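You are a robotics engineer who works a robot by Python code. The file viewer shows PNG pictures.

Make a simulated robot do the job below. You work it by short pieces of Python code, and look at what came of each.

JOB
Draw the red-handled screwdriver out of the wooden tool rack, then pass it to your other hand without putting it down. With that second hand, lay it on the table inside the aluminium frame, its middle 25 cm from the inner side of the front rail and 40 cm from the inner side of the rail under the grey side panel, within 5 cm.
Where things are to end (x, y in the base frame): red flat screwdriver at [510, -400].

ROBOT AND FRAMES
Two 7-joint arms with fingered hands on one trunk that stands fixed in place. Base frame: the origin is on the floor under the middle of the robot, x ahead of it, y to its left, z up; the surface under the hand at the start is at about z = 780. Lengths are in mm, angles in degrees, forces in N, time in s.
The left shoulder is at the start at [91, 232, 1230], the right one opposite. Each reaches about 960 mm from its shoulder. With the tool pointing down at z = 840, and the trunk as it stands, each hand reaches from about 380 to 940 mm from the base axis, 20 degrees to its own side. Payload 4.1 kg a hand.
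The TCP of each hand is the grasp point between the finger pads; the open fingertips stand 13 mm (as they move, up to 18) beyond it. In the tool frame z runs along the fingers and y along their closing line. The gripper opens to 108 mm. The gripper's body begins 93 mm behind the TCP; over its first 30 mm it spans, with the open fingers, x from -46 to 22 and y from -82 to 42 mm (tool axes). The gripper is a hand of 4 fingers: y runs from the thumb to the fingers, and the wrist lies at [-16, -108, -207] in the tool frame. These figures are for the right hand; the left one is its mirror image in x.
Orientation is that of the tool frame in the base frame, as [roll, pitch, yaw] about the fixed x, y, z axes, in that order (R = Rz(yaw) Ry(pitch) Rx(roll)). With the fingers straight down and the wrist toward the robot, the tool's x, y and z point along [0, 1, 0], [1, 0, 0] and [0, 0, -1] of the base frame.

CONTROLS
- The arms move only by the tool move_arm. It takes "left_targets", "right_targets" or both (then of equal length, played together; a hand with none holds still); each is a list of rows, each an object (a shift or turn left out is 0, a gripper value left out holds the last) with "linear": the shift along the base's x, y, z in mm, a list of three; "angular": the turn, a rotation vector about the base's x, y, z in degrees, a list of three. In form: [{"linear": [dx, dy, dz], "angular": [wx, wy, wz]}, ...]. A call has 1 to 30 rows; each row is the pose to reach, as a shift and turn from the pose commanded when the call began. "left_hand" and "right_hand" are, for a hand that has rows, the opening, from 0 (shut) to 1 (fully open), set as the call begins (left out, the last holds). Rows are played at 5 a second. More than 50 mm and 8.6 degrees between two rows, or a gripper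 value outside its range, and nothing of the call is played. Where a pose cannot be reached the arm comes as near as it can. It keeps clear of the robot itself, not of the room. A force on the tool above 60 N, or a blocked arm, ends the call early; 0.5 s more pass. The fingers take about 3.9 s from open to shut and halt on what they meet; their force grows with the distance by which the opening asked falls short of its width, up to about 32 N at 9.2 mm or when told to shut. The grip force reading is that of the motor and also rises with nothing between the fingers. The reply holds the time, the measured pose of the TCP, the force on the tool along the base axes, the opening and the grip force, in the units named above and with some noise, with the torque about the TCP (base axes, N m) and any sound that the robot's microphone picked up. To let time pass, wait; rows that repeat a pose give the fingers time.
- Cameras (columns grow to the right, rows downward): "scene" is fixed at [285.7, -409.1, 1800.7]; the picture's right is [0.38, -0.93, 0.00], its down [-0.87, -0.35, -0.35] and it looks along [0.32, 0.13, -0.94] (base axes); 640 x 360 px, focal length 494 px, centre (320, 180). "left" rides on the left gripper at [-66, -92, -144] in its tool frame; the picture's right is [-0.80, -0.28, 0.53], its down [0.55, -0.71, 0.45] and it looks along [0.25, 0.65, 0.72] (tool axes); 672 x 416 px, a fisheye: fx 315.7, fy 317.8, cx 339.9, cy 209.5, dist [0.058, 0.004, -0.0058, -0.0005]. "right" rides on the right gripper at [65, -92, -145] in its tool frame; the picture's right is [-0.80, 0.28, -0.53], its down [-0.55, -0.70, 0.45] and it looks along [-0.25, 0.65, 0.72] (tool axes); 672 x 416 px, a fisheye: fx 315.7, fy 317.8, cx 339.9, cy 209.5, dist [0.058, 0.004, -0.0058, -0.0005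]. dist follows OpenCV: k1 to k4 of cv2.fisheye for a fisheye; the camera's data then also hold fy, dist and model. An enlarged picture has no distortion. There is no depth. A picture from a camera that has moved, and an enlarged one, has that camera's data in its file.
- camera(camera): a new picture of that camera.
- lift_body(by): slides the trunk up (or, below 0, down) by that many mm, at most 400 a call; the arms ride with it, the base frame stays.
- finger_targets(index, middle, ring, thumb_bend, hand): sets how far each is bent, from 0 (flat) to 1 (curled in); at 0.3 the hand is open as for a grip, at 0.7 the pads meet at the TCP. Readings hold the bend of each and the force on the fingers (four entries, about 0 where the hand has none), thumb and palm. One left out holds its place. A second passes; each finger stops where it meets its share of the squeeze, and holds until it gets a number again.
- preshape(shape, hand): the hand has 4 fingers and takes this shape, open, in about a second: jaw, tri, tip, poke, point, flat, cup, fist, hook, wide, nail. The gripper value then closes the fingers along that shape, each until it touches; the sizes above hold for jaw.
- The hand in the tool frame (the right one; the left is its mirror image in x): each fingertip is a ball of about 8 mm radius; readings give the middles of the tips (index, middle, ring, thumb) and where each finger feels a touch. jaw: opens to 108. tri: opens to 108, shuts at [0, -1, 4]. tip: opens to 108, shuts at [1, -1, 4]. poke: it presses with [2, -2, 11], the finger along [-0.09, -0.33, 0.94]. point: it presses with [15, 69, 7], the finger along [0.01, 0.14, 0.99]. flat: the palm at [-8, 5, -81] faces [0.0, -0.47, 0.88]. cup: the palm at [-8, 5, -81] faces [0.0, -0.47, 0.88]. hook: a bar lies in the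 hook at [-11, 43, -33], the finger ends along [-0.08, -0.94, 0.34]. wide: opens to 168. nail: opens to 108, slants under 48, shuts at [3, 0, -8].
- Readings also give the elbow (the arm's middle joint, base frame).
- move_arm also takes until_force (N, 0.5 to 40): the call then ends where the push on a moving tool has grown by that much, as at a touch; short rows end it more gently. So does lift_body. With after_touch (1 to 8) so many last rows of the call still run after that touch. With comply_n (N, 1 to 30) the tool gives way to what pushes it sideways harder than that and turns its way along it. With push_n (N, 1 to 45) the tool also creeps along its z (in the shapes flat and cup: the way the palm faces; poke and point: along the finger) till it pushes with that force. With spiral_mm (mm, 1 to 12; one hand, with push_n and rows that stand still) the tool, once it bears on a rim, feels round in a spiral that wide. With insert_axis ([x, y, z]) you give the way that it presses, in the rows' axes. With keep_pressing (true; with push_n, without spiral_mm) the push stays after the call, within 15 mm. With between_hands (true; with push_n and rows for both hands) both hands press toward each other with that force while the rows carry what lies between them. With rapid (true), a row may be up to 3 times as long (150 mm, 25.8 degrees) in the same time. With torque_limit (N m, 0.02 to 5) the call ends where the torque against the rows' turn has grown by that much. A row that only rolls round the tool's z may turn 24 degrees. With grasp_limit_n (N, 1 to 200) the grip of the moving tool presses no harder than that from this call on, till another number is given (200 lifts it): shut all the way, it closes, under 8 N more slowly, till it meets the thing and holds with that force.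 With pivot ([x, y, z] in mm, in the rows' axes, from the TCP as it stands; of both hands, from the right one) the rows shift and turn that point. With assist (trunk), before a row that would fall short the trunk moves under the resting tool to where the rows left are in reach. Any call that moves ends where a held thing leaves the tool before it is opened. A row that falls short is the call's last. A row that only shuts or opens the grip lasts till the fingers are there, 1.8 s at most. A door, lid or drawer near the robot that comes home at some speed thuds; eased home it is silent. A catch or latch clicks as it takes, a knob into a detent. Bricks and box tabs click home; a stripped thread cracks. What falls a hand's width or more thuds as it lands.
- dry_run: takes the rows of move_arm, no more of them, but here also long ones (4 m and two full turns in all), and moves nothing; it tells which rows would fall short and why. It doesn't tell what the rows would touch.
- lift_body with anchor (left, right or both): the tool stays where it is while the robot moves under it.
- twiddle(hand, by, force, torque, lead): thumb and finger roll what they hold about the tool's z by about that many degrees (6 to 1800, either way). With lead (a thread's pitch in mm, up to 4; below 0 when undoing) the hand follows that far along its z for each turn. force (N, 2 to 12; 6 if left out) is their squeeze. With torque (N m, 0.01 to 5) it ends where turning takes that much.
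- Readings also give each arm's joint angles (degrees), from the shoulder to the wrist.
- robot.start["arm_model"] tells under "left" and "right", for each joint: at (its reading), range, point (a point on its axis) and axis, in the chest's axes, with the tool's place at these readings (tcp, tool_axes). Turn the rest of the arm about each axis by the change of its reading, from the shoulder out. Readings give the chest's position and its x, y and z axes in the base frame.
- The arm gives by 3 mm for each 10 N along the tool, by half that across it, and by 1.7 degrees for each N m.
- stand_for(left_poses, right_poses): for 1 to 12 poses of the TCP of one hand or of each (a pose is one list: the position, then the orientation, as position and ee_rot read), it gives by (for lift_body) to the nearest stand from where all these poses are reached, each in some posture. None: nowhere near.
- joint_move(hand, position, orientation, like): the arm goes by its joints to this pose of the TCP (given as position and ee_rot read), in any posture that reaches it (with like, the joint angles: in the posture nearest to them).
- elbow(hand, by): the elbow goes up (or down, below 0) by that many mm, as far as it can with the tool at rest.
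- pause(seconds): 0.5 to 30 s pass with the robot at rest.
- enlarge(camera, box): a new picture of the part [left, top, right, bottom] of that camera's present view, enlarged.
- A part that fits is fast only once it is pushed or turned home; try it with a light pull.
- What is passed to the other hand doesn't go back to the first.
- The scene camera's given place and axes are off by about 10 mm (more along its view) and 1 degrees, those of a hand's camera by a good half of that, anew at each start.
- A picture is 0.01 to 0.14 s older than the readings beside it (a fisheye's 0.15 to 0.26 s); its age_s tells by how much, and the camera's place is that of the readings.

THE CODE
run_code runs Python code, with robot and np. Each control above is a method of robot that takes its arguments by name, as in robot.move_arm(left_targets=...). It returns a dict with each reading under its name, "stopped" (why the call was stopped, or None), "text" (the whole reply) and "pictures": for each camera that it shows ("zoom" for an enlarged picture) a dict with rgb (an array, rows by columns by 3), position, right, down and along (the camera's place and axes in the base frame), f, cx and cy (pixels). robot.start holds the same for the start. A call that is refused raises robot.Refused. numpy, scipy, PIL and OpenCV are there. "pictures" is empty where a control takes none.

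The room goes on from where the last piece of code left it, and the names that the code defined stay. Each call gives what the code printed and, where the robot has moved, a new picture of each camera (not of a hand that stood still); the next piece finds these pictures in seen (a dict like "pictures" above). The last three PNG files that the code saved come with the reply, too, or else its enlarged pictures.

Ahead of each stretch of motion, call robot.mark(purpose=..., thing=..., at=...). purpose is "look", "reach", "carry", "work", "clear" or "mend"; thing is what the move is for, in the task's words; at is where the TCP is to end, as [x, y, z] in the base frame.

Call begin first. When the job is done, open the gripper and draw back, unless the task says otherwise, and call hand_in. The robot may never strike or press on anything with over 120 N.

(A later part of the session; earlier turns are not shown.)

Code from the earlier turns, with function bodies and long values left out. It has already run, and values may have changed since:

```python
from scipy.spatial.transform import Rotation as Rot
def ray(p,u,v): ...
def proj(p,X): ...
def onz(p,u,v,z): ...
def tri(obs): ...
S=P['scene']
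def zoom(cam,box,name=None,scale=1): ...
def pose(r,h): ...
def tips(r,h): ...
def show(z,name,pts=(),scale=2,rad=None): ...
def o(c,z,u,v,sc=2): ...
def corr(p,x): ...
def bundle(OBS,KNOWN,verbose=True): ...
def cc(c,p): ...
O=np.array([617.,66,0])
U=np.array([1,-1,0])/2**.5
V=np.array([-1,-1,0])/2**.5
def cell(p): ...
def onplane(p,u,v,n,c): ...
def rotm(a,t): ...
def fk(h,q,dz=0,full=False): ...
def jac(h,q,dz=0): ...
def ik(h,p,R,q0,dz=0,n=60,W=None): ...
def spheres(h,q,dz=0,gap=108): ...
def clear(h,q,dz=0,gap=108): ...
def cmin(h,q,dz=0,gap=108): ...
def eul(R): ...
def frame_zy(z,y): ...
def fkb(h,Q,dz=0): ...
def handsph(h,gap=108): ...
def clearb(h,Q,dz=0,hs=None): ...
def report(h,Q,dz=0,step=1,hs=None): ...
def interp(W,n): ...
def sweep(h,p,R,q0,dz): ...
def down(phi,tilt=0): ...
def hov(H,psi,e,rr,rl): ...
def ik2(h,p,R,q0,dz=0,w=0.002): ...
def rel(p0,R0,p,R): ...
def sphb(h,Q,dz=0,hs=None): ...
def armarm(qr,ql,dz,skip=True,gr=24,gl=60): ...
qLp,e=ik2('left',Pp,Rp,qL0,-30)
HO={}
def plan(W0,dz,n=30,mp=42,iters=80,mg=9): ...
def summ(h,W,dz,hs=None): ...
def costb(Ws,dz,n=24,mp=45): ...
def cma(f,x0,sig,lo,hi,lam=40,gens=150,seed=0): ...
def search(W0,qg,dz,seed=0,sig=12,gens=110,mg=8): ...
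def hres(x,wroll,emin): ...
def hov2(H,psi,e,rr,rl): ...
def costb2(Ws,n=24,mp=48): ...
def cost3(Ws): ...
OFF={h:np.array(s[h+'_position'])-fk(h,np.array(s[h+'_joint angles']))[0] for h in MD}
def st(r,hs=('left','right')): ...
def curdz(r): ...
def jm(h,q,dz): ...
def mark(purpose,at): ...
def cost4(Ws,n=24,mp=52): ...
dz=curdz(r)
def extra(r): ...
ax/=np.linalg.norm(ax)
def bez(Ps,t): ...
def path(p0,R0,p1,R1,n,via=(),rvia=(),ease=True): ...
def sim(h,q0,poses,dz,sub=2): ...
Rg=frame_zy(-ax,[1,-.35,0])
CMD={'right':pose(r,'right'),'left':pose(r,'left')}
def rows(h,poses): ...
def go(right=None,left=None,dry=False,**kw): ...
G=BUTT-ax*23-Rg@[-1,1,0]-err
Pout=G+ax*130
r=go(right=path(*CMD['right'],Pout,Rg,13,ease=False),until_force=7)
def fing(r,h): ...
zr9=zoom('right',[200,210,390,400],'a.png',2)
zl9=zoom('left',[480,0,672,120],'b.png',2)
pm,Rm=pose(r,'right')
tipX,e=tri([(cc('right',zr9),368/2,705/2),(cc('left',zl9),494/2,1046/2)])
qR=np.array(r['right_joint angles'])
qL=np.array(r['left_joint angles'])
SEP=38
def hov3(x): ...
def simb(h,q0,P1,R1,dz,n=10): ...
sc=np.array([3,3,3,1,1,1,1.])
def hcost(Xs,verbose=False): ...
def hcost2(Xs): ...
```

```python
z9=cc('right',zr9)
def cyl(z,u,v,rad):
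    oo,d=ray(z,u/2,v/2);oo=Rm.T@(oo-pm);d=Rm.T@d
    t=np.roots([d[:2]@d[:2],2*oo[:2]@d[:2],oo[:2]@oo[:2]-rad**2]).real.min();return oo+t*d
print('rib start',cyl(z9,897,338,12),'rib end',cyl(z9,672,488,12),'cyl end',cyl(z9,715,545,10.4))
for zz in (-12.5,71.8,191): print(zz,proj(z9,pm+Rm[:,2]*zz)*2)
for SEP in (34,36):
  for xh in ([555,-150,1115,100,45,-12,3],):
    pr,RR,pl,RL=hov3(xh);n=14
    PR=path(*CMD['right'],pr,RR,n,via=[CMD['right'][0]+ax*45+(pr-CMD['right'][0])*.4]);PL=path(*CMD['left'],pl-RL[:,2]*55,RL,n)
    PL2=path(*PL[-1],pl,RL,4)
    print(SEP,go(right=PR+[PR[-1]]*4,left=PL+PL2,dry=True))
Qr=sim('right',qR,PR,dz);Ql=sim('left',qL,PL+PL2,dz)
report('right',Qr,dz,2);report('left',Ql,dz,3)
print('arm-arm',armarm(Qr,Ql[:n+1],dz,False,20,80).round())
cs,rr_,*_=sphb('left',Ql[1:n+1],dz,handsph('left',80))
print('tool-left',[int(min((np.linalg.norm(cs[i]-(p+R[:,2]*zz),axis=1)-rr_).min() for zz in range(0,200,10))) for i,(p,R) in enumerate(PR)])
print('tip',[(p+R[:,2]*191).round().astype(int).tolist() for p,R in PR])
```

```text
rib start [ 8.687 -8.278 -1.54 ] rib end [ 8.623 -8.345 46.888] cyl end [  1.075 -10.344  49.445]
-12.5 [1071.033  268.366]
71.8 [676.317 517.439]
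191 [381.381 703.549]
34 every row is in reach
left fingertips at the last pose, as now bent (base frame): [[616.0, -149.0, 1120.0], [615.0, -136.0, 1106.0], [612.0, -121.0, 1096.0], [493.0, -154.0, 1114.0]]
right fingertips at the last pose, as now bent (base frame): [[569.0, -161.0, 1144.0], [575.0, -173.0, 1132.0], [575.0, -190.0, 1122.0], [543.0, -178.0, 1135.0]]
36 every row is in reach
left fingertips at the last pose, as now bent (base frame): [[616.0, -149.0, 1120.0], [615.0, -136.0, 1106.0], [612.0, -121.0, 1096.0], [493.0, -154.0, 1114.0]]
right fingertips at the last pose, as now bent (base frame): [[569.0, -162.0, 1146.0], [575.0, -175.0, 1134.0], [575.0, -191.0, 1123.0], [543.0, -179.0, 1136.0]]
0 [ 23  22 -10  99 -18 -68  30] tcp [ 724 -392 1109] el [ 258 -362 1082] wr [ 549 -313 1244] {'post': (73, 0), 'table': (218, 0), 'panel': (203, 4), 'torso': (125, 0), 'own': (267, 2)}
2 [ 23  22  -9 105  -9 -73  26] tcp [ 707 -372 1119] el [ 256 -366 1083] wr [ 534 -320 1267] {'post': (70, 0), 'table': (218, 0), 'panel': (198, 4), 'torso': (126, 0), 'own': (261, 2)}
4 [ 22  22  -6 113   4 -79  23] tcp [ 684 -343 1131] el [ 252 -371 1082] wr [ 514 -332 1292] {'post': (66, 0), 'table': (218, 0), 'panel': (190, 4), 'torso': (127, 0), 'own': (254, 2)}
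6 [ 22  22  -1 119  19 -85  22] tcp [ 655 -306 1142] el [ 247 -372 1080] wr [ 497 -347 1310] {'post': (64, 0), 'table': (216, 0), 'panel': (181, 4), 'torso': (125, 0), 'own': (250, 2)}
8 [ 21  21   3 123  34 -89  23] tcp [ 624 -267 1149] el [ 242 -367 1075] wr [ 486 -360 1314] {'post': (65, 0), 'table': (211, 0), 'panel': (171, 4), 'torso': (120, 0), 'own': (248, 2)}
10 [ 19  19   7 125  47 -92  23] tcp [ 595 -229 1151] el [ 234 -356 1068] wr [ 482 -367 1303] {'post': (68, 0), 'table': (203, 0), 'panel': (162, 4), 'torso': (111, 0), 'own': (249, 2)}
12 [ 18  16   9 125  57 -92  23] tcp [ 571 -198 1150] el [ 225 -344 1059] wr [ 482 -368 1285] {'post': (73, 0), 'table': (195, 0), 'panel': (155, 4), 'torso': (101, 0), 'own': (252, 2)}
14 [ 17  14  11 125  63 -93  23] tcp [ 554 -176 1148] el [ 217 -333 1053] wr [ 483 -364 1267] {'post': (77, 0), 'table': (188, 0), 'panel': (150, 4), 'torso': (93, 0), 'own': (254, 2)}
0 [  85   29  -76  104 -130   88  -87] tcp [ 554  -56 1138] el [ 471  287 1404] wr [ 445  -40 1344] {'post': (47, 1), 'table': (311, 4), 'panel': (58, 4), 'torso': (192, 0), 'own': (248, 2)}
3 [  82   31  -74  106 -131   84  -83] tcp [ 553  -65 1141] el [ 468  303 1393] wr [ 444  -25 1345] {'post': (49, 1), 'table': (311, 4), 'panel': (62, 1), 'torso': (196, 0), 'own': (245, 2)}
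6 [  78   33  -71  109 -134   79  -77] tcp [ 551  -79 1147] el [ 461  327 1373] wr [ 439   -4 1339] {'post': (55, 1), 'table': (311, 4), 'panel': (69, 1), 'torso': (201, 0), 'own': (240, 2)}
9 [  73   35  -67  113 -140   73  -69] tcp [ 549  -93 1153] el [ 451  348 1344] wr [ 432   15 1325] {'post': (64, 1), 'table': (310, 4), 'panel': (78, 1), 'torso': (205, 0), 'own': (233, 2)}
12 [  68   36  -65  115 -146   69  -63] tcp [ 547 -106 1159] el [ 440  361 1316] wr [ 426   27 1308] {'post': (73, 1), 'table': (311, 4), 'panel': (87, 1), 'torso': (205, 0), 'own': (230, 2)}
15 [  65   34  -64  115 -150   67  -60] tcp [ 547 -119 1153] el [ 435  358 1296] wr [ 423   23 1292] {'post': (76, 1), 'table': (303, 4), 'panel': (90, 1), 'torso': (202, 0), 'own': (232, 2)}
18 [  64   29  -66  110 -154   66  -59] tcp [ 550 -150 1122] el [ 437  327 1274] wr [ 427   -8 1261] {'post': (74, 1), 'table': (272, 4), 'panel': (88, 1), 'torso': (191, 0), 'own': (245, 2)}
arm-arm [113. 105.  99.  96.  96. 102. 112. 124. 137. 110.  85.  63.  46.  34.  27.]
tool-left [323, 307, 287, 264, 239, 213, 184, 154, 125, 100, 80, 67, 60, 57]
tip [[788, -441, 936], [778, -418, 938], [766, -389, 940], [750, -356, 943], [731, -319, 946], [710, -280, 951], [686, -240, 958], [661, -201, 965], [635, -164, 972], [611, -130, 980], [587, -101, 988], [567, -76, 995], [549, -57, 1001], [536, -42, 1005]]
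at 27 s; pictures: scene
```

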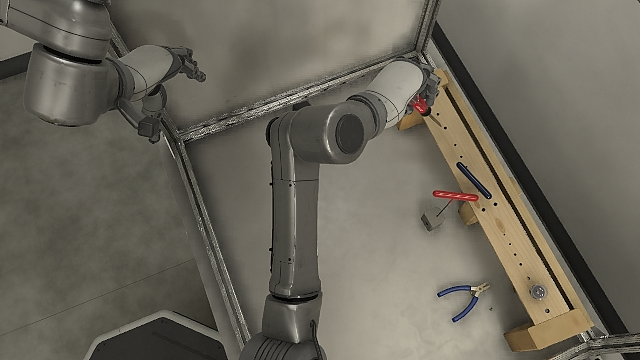

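```python
SEP=35;xh=[555,-150,1115,100,45,-12,3];pr,RR,pl,RL=hov3(xh)
qRh,qLh=Qr[-1],Ql[-1]
DROP=220
Rp=down(-62,18);Pp=np.array([510,-400,795])-Rp[:,0]*40
PC=path(pl,RL,Pp+[0,0,DROP+25],Rp,20);Qc=sim('left',qLh,PC,dz);report('left',Qc,dz,4)
def pcost(Xs,verbose=False):
    B=len(Xs);P1=Xs[:,:3]*3;R1=Rot.from_rotvec(Xs[:,3:],degrees=True).as_matrix()@RR
    Q1=simb('right',qRh,np.tile(pr-RR[:,2]*50,(B,1)),np.tile(RR,(B,1,1)),dz,2);Q=simb('right',Q1[:,-1],P1,R1,dz,8);qe=Q[:,-1];m=lambda a:np.maximum(a,0)**2
    d=clearb('right',Q.reshape(-1,7),dz)[0];c,r_,k,*_=sphb('right',qe,dz);u=(c-O)@U
    aa=np.min([armarm(qe,np.tile(Qc[i],(B,1)),dz,False,50,30) for i in (12,16,20)],0)
    T=dict(post=m(62-d['post'].reshape(B,-1).min(1)),top=m((c[...,2]+r_).max(1)-1520),low=m((np.where(u>360,1040,900)-(c[...,2]-r_-DROP)).max(1)),back=m((u+r_).max(1)-600),aa=m(85-aa),j=m(-95-Q[:,:,5].min(1))*4+m(qe[:,5]+25)*4+m(45-qe[:,3])*4,mv=np.linalg.norm(qe-qRh,axis=1)+np.linalg.norm(P1-pr,axis=1)*.2)
    if verbose: print({k:round(float(v[0])) for k,v in T.items()},aa);report('right',Q[0,1::2],dz)
    return sum(T.values())
c,xp=cma(pcost,np.r_[np.array([720,-450,1330])/3,0,-10,-20],8,np.r_[np.array([400,-900,1000])/3,-90,-90,-90],np.r_[np.array([900,-100,1500])/3,90,90,90],lam=20,gens=70)
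print(c,xp[:3]*3,xp[3:]);pcost(xp[None],True)
```

```text
0 [  64   29  -66  110 -154   66  -59] tcp [ 550 -150 1122] el [ 437  327 1274] wr [ 427   -8 1261] {'post': (74, 1), 'table': (272, 4), 'panel': (88, 1), 'torso': (191, 0), 'own': (245, 2)}
4 [  67   24  -70  106 -156   62  -66] tcp [ 539 -190 1111] el [ 448  292 1283] wr [ 423  -41 1250] {'post': (75, 1), 'table': (269, 4), 'panel': (88, 1), 'torso': (183, 0), 'own': (252, 2)}
8 [  73   17  -76   99 -157   56  -76] tcp [ 521 -251 1093] el [ 458  232 1302] wr [ 419  -95 1235] {'post': (69, 1), 'table': (255, 4), 'panel': (83, 1), 'torso': (169, 0), 'own': (264, 2)}
12 [  81    7  -83   87 -154   47  -88] tcp [ 500 -320 1074] el [ 457  154 1330] wr [ 415 -160 1222] {'post': (71, 1), 'table': (230, 4), 'panel': (84, 1), 'torso': (150, 0), 'own': (280, 2)}
16 [  88   -4  -89   73 -148   36 -101] tcp [ 482 -381 1056] el [ 438   78 1359] wr [ 410 -223 1213] {'post': (103, 1), 'table': (212, 4), 'panel': (115, 1), 'torso': (127, 0), 'own': (296, 2)}
20 [  94  -12  -95   61 -138   28 -112] tcp [ 470 -421 1045] el [ 410   23 1376] wr [ 406 -266 1208] {'post': (142, 0), 'table': (202, 4), 'panel': (155, 0), 'torso': (108, 0), 'own': (306, 2)}
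158.33383337988673 [ 720.709 -530.847 1298.035] [ -9.509  -8.681 -21.726]
{'post': 0, 'top': 0, 'low': 0, 'back': 0, 'aa': 0, 'j': 6, 'mv': 152} [84.32]
0 [ 25  25  21 116  70 -96  22] tcp [ 599 -290 1213] el [ 264 -400 1103] wr [ 506 -466 1337] {'post': (65, 0), 'table': (239, 0), 'panel': (201, 4), 'torso': (139, 0), 'own': (268, 4)}
1 [ 30  32  25 106  69 -95  18] tcp [ 638 -371 1244] el [ 287 -435 1142] wr [ 524 -532 1371] {'post': (62, 0), 'table': (278, 0), 'panel': (233, 4), 'torso': (165, 0), 'own': (282, 4)}
2 [ 35  39  27  94  68 -93  12] tcp [ 677 -451 1275] el [ 308 -466 1189] wr [ 544 -595 1403] {'post': (61, 0), 'table': (325, 0), 'panel': (265, 4), 'torso': (188, 0), 'own': (297, 5)}
3 [ 43  46  26  77  65 -89   4] tcp [ 715 -532 1306] el [ 330 -490 1248] wr [ 565 -657 1434] {'post': (62, 0), 'table': (383, 0), 'panel': (298, 4), 'torso': (209, 0), 'own': (312, 5)}
at 27 s; pictures: none, as the robot has not moved
```

```python
n=15
PR=path(*CMD['right'],pr,RR,n,via=[CMD['right'][0]+ax*50+(pr-CMD['right'][0])*.35]);PL=path(*CMD['left'],pl-RL[:,2]*50,RL,n)
Qr=sim('right',qR,PR,dz);print(clearb('right',Qr,dz)[0]['post'].min(),Qr[:,3].max(),Qr[-1].round(1))
mark('carry',pr)
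r=go(right=PR,left=PL,left_hand=0.5);fing(r,'right');fing(r,'left')
r5=r
pm,Rm=pose(r,'right');pts_=[pm+Rm[:,2]*zz for zz in (-12.5,71.8,191)]
zl10=zoom('left',[220,150,520,416]);show(cc('left',zl10),'a.png',pts_,rad=10.4)
zr10=zoom('right',[200,210,390,400]);show(cc('right',zr10),'b.png',pts_+list(tips(r,'left')),rad=10.4,scale=1.5)
uv=proj(cc('scene',S),pm+Rm[:,2]*60);zs10=zoom('scene',[int(uv[0]-70),int(uv[1]-40),int(uv[0]+70),int(uv[1]+40)]);show(cc('scene',zs10),'c.png',pts_,rad=10.4)
```

```text
64.40402513470434 124.81970607550322 [ 16.7  14.4  10.3 124.6  62.9 -92.5  22.7]
t 30.8 stopped None chest [5.8, -0.6, 1395.6]
left [550.0, -113.2, 1154.3] [-177.3, 45.0, 99.7] q [65.7, 35.2, -63.8, 116.3, -149.4, 66.8, -59.7] el [434.6, 363.9, 1303.4] F [0.4, 0.1, -0.4] gap 54.2 0.0
right [558.1, -176.5, 1140.4] [168.6, -43.5, 116.5] q [16.2, 16.4, 8.8, 124.6, 63.4, -90.4, 23.1] el [215.4, -343.3, 1052.3] F [0.1, -0.1, 0.2] gap 14.2 19.9
>> left joints allow a turn about the tool's z of: [180.0, -300.0]
>> right joints allow a turn about the tool's z of: [130.0, -200.0]
>> stops so far: 1
['right_torque: [-0.05, -0.03, -0.02]', 'right_finger_gap: 14.2', 'right_finger forces: [12.2, 6.8, 0.0, 0.0, 17.2, 0.0]', 'right_fingertips: [[8.3, 14.1, 4.0], [-9.8, 15.0, 3.8], [-27.1, 8.2, -0.4], [-0.9, -17.2, 2.8]]', 'right_touch: [[6.3, 10.9, 4.5], [-6.5, 10.7, 4.8], -, [-1.0, -10.8, 3.2]]']
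['left_torque: [0.0, -0.01, -0.02]', 'left_finger_gap: 54.2', 'left_finger forces: [0.1, 0.0, 0.0, 0.1, 0.0, 0.1]', 'left_fingertips: [[-8.9, 34.9, 4.4], [9.9, 34.5, 4.2], [26.6, 34.9, 0.8], [3.1, -35.5, 3.3]]']
at 31 s; pictures: scene, right, left, a.png, b.png, c.png
```

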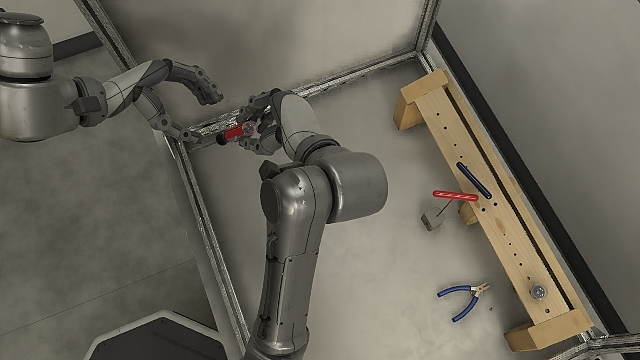

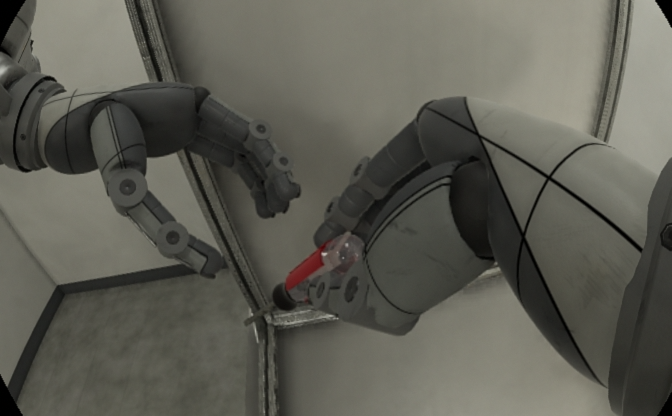

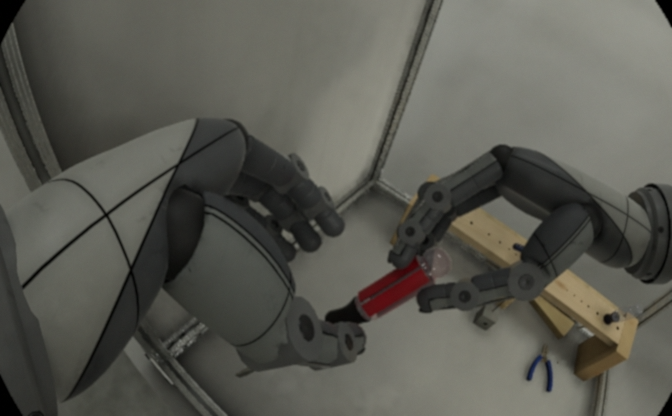

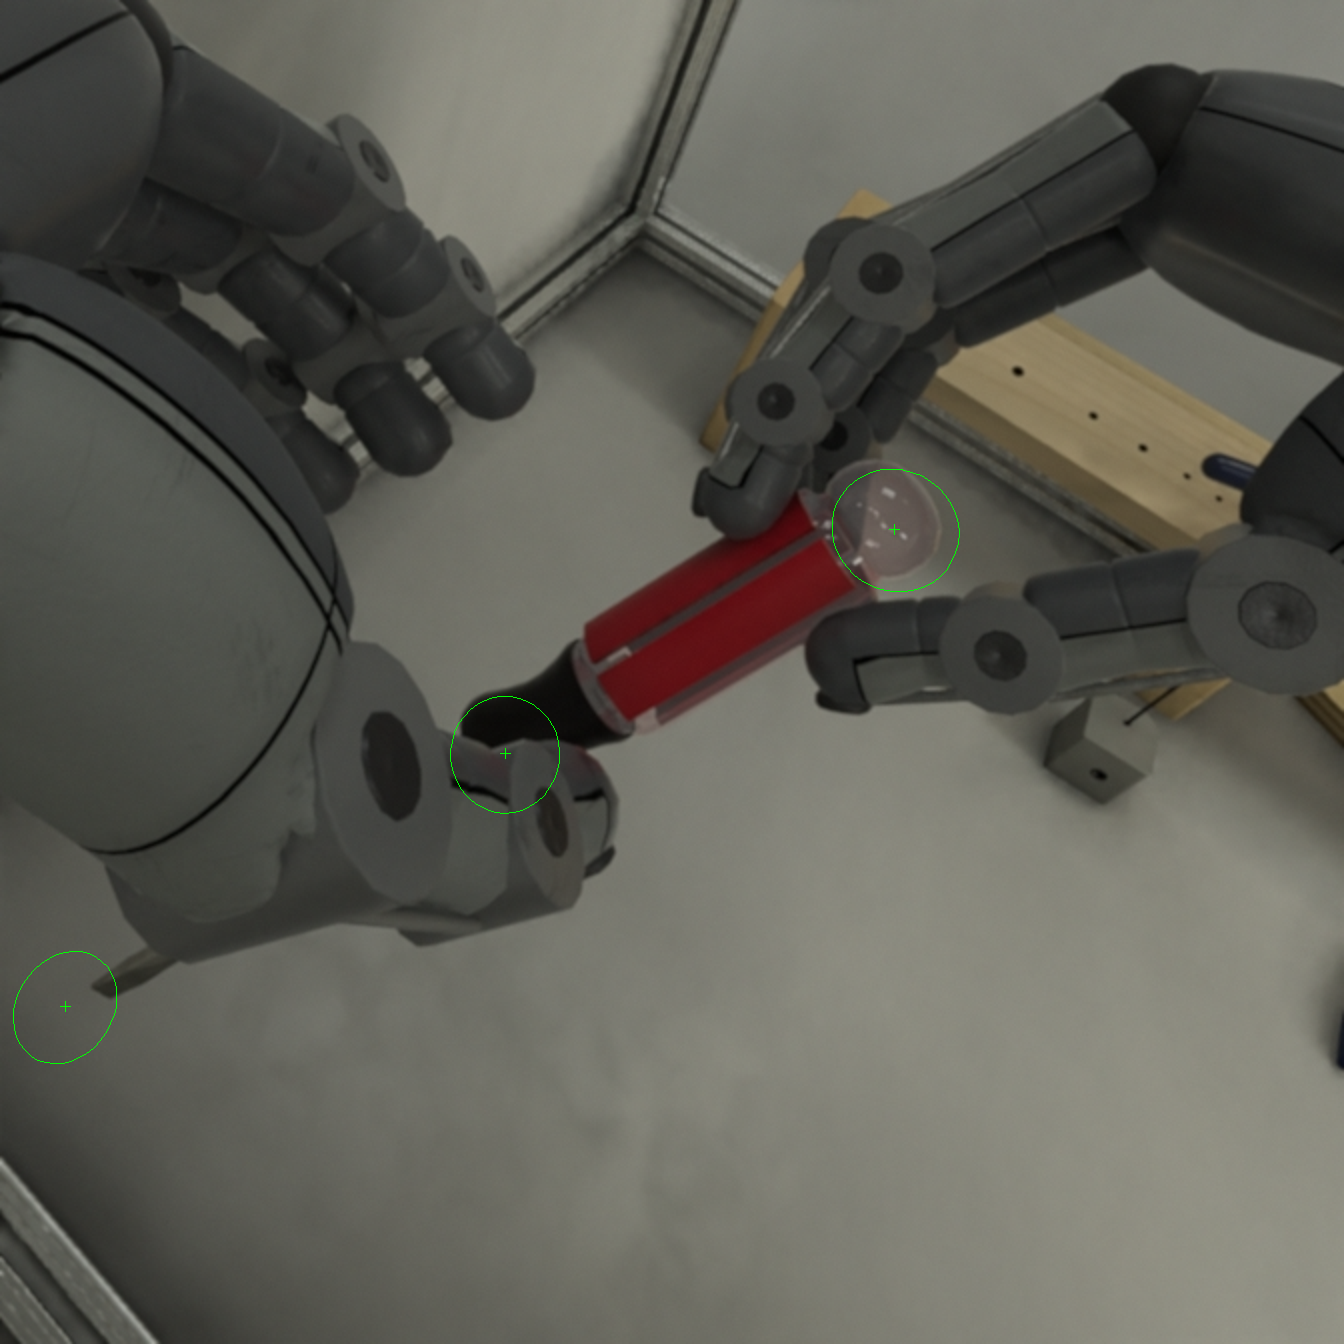

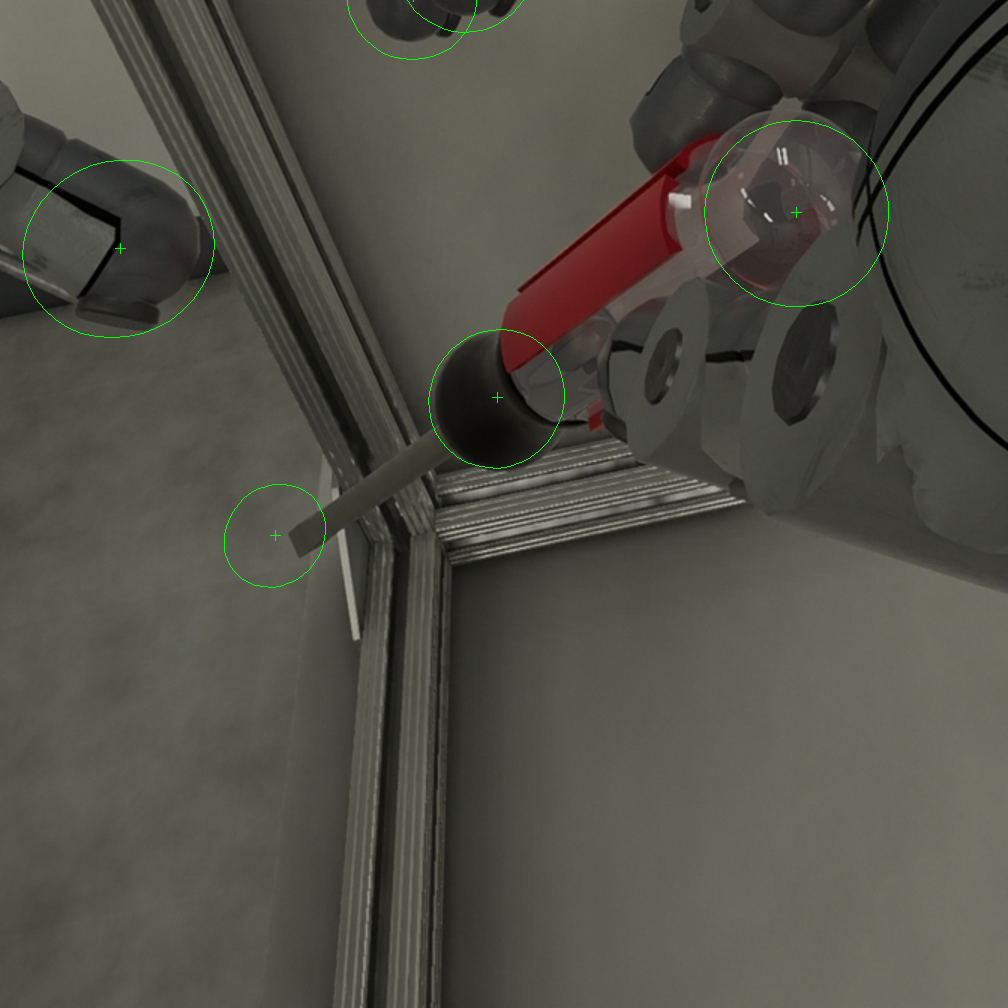

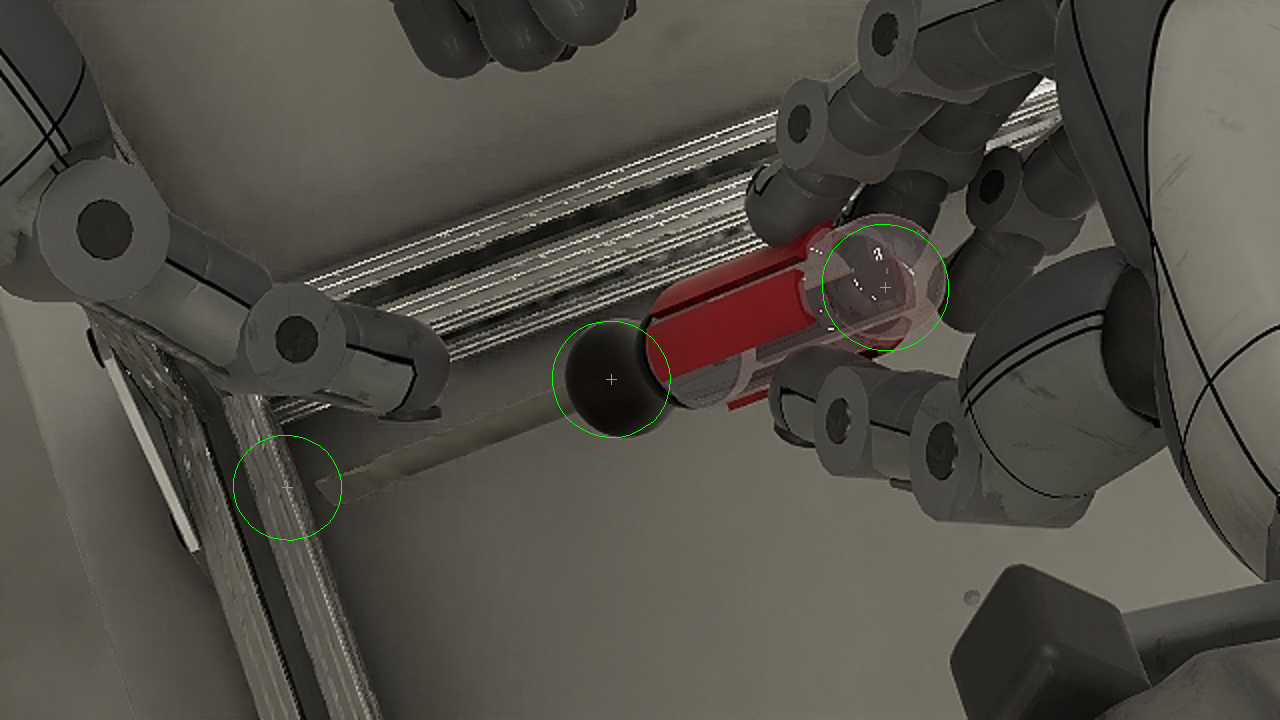

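```python
L_,R_,S_=cc('left',zl10),cc('right',zr10),cc('scene',zs10)
dome,e1=tri([(L_,887/2,522/2),(R_,792/1.5,203/1.5),(S_,884/2,277/2)])
ball,e2=tri([(R_,500/1.5,399/1.5),(S_,626/2,379/2),(L_,509/2,748/2)])
tipX,e3=tri([(L_,101/2,993/2),(R_,294/1.5,547/1.5),(S_,323/2,495/2)])
pml,Rml=pose(r,'left')
for X_,e in ((dome,e1),(ball,e2),(tipX,e3)): print(Rm.T@(X_-pm),Rml.T@(X_-pml),e)
d=(tipX-dome);LEN=np.linalg.norm(d)+10.5;d/=np.linalg.norm(d);print(LEN,d)
print(pml-CMD['left'][0],pm-CMD['right'][0],Rot.from_matrix(Rml@CMD['left'][1].T).as_rotvec(degrees=True))
y=RL[:,1]-d*(RL[:,1]@d);y/=np.linalg.norm(y);RL2=np.array([d,y,np.cross(d,y)]).T
H=dome+d*47.0;pl2=H-RL2@[0,-0.5,2.5]
print(pl2,pl,'right tips in the left frame',(tips(r,'right')-pl2)@RL2)
```

```text
[  0.466   1.572 -12.089] [-47.332   1.376  54.056] [0.2, 0.4, 0.3]
[-1.19   0.312 70.95 ] [35.689  0.121 56.468] [1.0, 1.2, 0.5]
[ -4.07   -1.382 184.814] [149.525  -1.411  60.357] [0.8, 0.8, 0.6]
207.4779782390193 [-0.131  0.672 -0.729]
[-1.233 -0.538  1.875] [-1.198 -2.127  0.651] [ 0.036 -0.209 -0.088]
[ 555.086 -150.59  1116.975] [ 554.787 -147.887 1117.118] right tips in the left frame [[-31.285   9.729  -8.707]
 [-31.082  15.253   8.553]
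 [-34.78   13.095  27.123]
 [-31.803 -18.16    8.254]]
at 31 s; pictures: none, as the robot has not moved
```

```python
errL=np.array([-1.0,-0.4,0.8]);pl2=H-RL2@[0,-0.5,3]-errL
mark('reach',pl2)
r=go(left=path(*CMD['left'],pl2,RL2,5),left_hand=0.38)
print(r['right_wrist_force'])
if r['stopped'] is None and np.linalg.norm(r['left_wrist_force'])<3 and np.linalg.norm(np.array(r['left_position'])-pl2)<4:
    r=go(left=[CMD['left']]*2,left_hand=0.0,grasp_limit_n=16);fing(r,'left');fing(r,'right');print(r['right_wrist_force'])
zl11=zoom('left',[260,170,500,400],'a.png',1)
zs11=zoom('scene',[int(uv[0]-70),int(uv[1]-40),int(uv[0]+70),int(uv[1]+40)],'b.png',2)
```

```text
t 32.5 stopped None chest [5.9, -0.7, 1395.6]
left [556.0, -151.6, 1118.1] [-176.3, 46.6, 101.1] q [63.0, 28.8, -65.8, 110.6, -155.8, 65.0, -57.8] el [435.0, 331.0, 1268.4] F [-0.6, 0.8, 0.7] gap 42.7 0.0
>> left joints allow a turn about the tool's z of: [180.0, -250.0]
>> stops so far: 1
[1.3, -0.3, -1.1]
t 34.6 stopped None chest [5.9, -0.8, 1395.6]
left [556.4, -151.1, 1118.2] [-176.4, 46.6, 101.1] q [63.0, 28.8, -65.8, 110.6, -155.9, 65.0, -57.8] el [435.0, 331.0, 1268.4] F [1.7, 1.9, 0.3] gap 20.1 13.3
>> left joints allow a turn about the tool's z of: [180.0, -250.0]
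>> stops so far: 1
['left_mean force: [0.33, 0.2, 0.12]', 'left_torque: [0.07, -0.02, 0.03]', 'left_finger_gap: 20.1', 'left_finger forces: [5.2, 4.9, 2.2, 0.0, 10.7, 0.1]', 'left_fingertips: [[-7.9, 16.0, 3.7], [10.3, 14.2, 3.8], [26.3, 11.6, 0.9], [1.0, -18.8, 3.2]]', 'left_touch: [[-7.6, 10.4, 4.3], [8.1, 9.8, 4.5], [27.9, 5.3, 3.4], [0.5, -13.0, 1.4]]']
['right_mean force: [-0.51, -0.34, -0.5]', 'right_torque: [-0.09, 0.06, 0.07]', 'right_finger_gap: 14.4', 'right_finger forces: [11.5, 6.6, 0.0, 0.0, 17.8, 0.0]', 'right_fingertips: [[8.3, 14.1, 4.0], [-9.8, 15.0, 3.8], [-27.1, 8.2, -0.4], [-0.9, -17.2, 2.8]]', 'right_touch: [[5.6, 9.7, 3.5], [-6.7, 10.2, 4.1], -, [-1.2, -10.7, 3.0]]']
[-1.6, -1.1, 0.4]
at 35 s; pictures: scene, left, a.png, b.png
```

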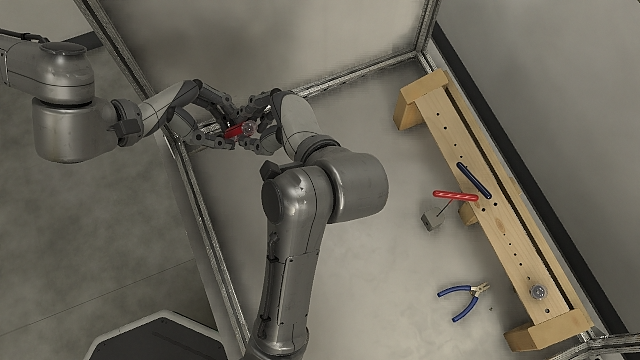

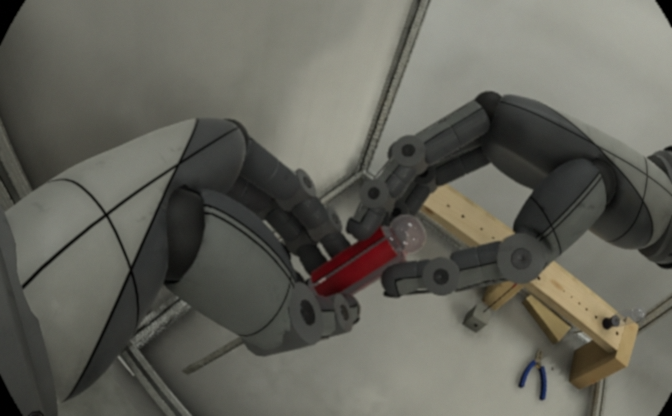

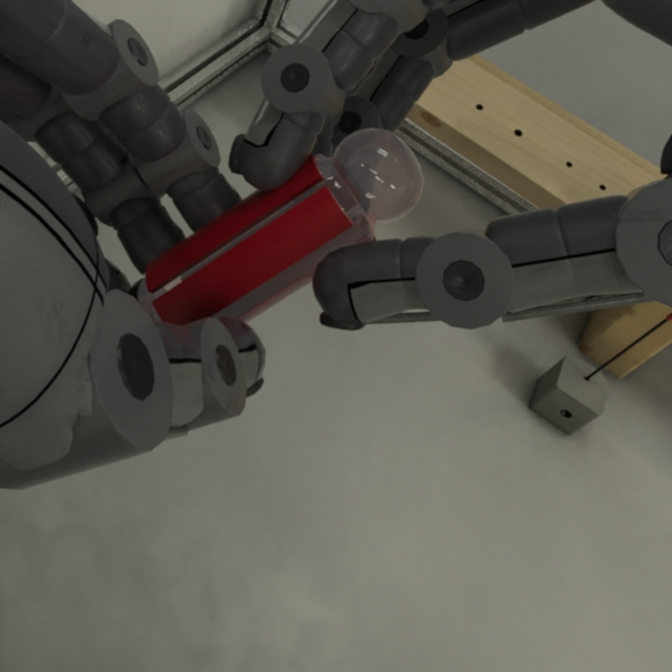

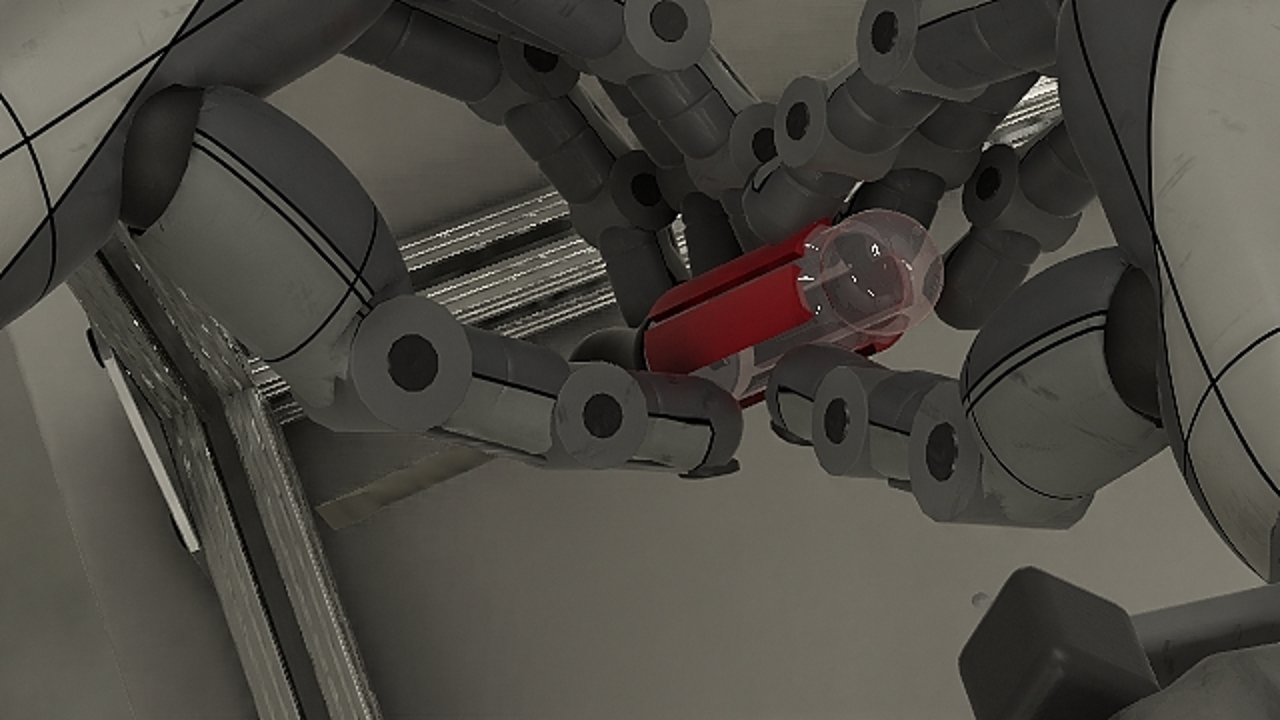

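```python
qRh=np.array(r['right_joint angles']);qLh=np.array(r['left_joint angles']);pr,RR=CMD['right']
for h,q in (('right',qRh),('left',qLh)): OFF[h]=CMD[h][0]-fk(h,q,dz)[0]
def pcost(Xs,verbose=False):
    B=len(Xs);P1=Xs[:,:3]*3;R1=Rot.from_rotvec(Xs[:,3:],degrees=True).as_matrix()@RR
    Q1=simb('right',qRh,np.tile(pr-RR[:,2]*40,(B,1)),np.tile(RR,(B,1,1)),dz,2);Q=simb('right',Q1[:,-1],P1,R1,dz,8);qe=Q[:,-1];m=lambda a:np.maximum(a,0)**2
    d=clearb('right',Q.reshape(-1,7),dz)[0];c,r_,k,*_=sphb('right',qe,dz);u=(c-O)@U
    aa=np.min([armarm(qe,np.tile(Qc[i],(B,1)),dz,False,50,30) for i in (12,16,20)],0)
    T=dict(post=m(68-d['post'].reshape(B,8,-1).min(2)).sum(1),top=m((c[...,2]+r_).max(1)-1510),low=m((np.where(u>360,1050,900)-(c[...,2]-r_-DROP)).max(1)),back=m((u+r_).max(1)-620),aa=m(80-aa),j=m(-88-Q[:,2:,5].min(1))*4+m(qe[:,5]+25)*4+m(45-qe[:,3])*4,mv=np.linalg.norm(qe-qRh,axis=1)+np.linalg.norm(P1-pr,axis=1)*.2)
    if verbose: print({k:round(float(v[0])) for k,v in T.items()},aa)
    return sum(T.values())
c,xp=cma(pcost,np.r_[np.array([740,-500,1330])/3,0,-20,-30],6,np.r_[np.array([400,-900,1000])/3,-90,-90,-90],np.r_[np.array([900,-100,1500])/3,90,90,90],lam=20,gens=70)
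print(c,xp[:3]*3,xp[3:]);pcost(xp[None],True)
Ppark=xp[:3]*3;Rpark=Rot.from_rotvec(xp[3:],degrees=True).as_matrix()@RR
PK=[(pr-RR[:,2]*a,RR) for a in (8,22,42)]+path(pr-RR[:,2]*42,RR,Ppark,Rpark,12,ease=False)
Qk=sim('right',qRh,PK,dz);report('right',Qk,dz,1);print(go(right=PK,dry=True))
```

```text
194.8381180554149 [ 800.683 -518.776 1348.102] [  8.886 -17.952 -24.418]
{'post': 8, 'top': 0, 'low': 0, 'back': 0, 'aa': 0, 'j': 4, 'mv': 183} [79.33]
0 [ 16  16   9 124  64 -90  23] tcp [ 555 -176 1145] el [ 212 -345 1055] wr [ 483 -364 1264] {'post': (66, 0), 'table': (190, 0), 'panel': (150, 4), 'torso': (99, 0), 'own': (254, 2)}
1 [ 17  17  10 124  65 -91  24] tcp [ 556 -181 1151] el [ 216 -349 1057] wr [ 485 -370 1270] {'post': (65, 0), 'table': (193, 0), 'panel': (153, 4), 'torso': (102, 0), 'own': (255, 2)}
2 [ 18  18  11 124  66 -92  24] tcp [ 557 -191 1161] el [ 222 -357 1062] wr [ 486 -380 1280] {'post': (63, 0), 'table': (198, 0), 'panel': (159, 4), 'torso': (107, 0), 'own': (255, 2)}
3 [ 19  20  13 124  69 -93  25] tcp [ 560 -205 1175] el [ 230 -367 1070] wr [ 489 -393 1294] {'post': (62, 0), 'table': (205, 0), 'panel': (167, 4), 'torso': (115, 0), 'own': (256, 2)}
4 [ 21  22  16 121  70 -92  24] tcp [ 579 -231 1190] el [ 242 -378 1080] wr [ 499 -419 1305] {'post': (64, 0), 'table': (216, 0), 'panel': (172, 4), 'torso': (123, 0), 'own': (261, 2)}
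5 [ 23  23  19 117  71 -91  23] tcp [ 599 -257 1205] el [ 254 -388 1091] wr [ 509 -443 1315] {'post': (66, 0), 'table': (227, 0), 'panel': (178, 4), 'torso': (131, 0), 'own': (267, 2)}
6 [ 25  25  21 114  71 -91  21] tcp [ 619 -284 1220] el [ 266 -398 1103] wr [ 519 -467 1325] {'post': (67, 0), 'table': (239, 0), 'panel': (184, 4), 'torso': (139, 0), 'own': (273, 2)}
7 [ 27  27  23 109  72 -90  19] tcp [ 638 -310 1235] el [ 278 -407 1117] wr [ 530 -491 1335] {'post': (69, 0), 'table': (252, 0), 'panel': (190, 4), 'torso': (147, 0), 'own': (279, 2)}
8 [ 30  29  24 105  72 -88  17] tcp [ 658 -336 1250] el [ 290 -416 1131] wr [ 540 -515 1345] {'post': (72, 0), 'table': (266, 0), 'panel': (196, 4), 'torso': (155, 0), 'own': (285, 2)}
9 [ 32  30  26 100  72 -87  15] tcp [ 678 -362 1265] el [ 302 -424 1147] wr [ 551 -538 1354] {'post': (73, 0), 'table': (282, 0), 'panel': (203, 4), 'torso': (163, 0), 'own': (292, 2)}
10 [ 35  32  27  95  73 -86  13] tcp [ 698 -389 1279] el [ 314 -432 1164] wr [ 563 -561 1363] {'post': (75, 0), 'table': (299, 0), 'panel': (209, 4), 'torso': (171, 0), 'own': (299, 2)}
11 [ 38  34  28  89  72 -84  11] tcp [ 717 -415 1294] el [ 326 -440 1183] wr [ 574 -583 1372] {'post': (77, 0), 'table': (318, 0), 'panel': (216, 4), 'torso': (179, 0), 'own': (306, 2)}
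12 [ 41  36  29  83  72 -82   8] tcp [ 737 -441 1309] el [ 338 -447 1204] wr [ 586 -605 1381] {'post': (79, 0), 'table': (339, 0), 'panel': (222, 4), 'torso': (187, 0), 'own': (313, 2)}
13 [ 44  39  29  76  72 -80   5] tcp [ 757 -467 1324] el [ 350 -454 1228] wr [ 598 -627 1390] {'post': (81, 0), 'table': (363, 0), 'panel': (229, 4), 'torso': (195, 0), 'own': (319, 2)}
14 [ 48  41  29  68  73 -78   1] tcp [ 776 -494 1339] el [ 361 -460 1255] wr [ 611 -648 1399] {'post': (82, 0), 'table': (391, 0), 'panel': (236, 4), 'torso': (203, 0), 'own': (326, 5)}
15 [ 53  44  29  58  73 -76  -4] tcp [ 796 -520 1354] el [ 372 -466 1289] wr [ 623 -669 1407] {'post': (84, 0), 'table': (419, 0), 'panel': (242, 4), 'torso': (211, 0), 'own': (331, 5)}
every row is in reach
right fingertips at the last pose, as now bent (base frame): [[812.0, -514.0, 1358.0], [817.0, -526.0, 1346.0], [814.0, -539.0, 1333.0], [786.0, -516.0, 1339.0]]
at 35 s; pictures: scene
```

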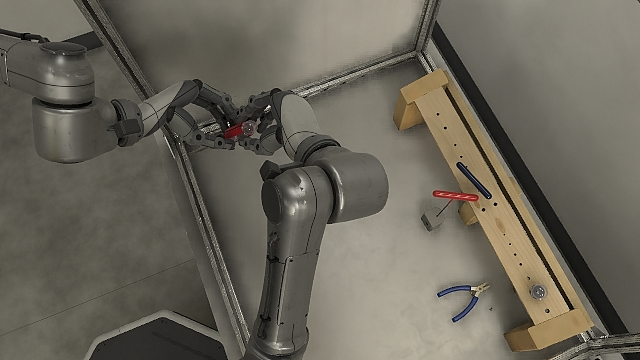

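```python
mark('clear',Ppark)
r=go(right=[CMD['right']],right_hand=0.32);fing(r,'left');fing(r,'right')
if r['stopped'] is None and r['left_finger forces'][4]>6 and r['left_finger_gap']>14 and max(r['right_finger forces'])<1:
    r=go(right=PK,right_hand=0.6);print(Qk[-1].round(1));fing(r,'left')
    r6=r
    pml,Rml=pose(r,'left');pts_=[pml+Rml@[a,-1,3] for a in (-47,36,150)]
    zl12=zoom('left',[170,170,470,400]);show(cc('left',zl12),'a.png',pts_,rad=10.4)
    zs12=zoom('scene',[int(uv[0]-70),int(uv[1]-40),int(uv[0]+70),int(uv[1]+40)]);show(cc('scene',zs12),'b.png',pts_,rad=10.4)
```

```text
t 36.3 stopped None chest [5.9, -0.8, 1395.6]
right [559.2, -175.3, 1139.7] [167.9, -44.0, 117.0] q [16.0, 16.2, 9.1, 124.4, 63.8, -90.0, 22.9] el [210.3, -343.8, 1055.7] F [0.0, -1.1, -0.7] gap 34.0 0.0
>> right joints allow a turn about the tool's z of: [130.0, -200.0]
>> stops so far: 1
['left_mean force: [0.24, 0.51, -0.1]', 'left_torque: [-0.01, 0.0, 0.0]', 'left_finger_gap: 18.8', 'left_finger forces: [4.5, 4.0, 1.7, 0.0, 10.1, 0.0]', 'left_fingertips: [[-9.8, 16.5, 4.5], [10.3, 14.2, 3.8], [26.3, 11.6, 0.9], [1.0, -18.8, 3.2]]', 'left_touch: [[-9.3, 10.2, 4.8], [7.7, 10.1, 5.3], [27.9, 6.2, 2.8], [1.1, -13.0, 2.5]]']
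['right_mean force: [-0.3, -0.64, -0.02]', 'right_torque: [0.01, 0.07, -0.01]', 'right_finger_gap: 34.0', 'right_finger forces: [0.1, 0.0, 0.0, 0.0, 0.1, 0.0]', 'right_fingertips: [[8.2, 25.2, 4.4], [-10.4, 25.7, 3.6], [-26.8, 25.9, 0.0], [-2.1, -26.0, 2.6]]']
t 40.5 stopped None chest [6.2, -2.3, 1394.2]
right [799.5, -519.6, 1349.3] [140.4, -44.5, 111.8] q [52.5, 43.4, 29.2, 59.8, 73.0, -76.1, -3.4] el [372.1, -465.1, 1282.8] F [-0.2, -0.1, -0.2] gap 63.0 0.2
>> right joints allow a turn about the tool's z of: [100.0, -20.0]
>> stops so far: 1
[ 53.2  43.6  29.2  58.1  72.8 -76.   -4.1]
['left_torque: [-0.01, 0.04, 0.01]', 'left_finger_gap: 19.7', 'left_finger forces: [4.3, 3.8, 1.4, 0.0, 9.7, 0.0]', 'left_fingertips: [[-7.8, 16.0, 3.9], [10.3, 14.2, 3.8], [27.3, 11.3, -0.5], [1.0, -18.8, 3.2]]', 'left_touch: [[-8.8, 10.7, 5.3], [8.7, 10.2, 3.9], [28.8, 5.9, 1.8], [1.0, -13.7, 2.1]]']
at 41 s; pictures: scene, right, a.png, b.png
```

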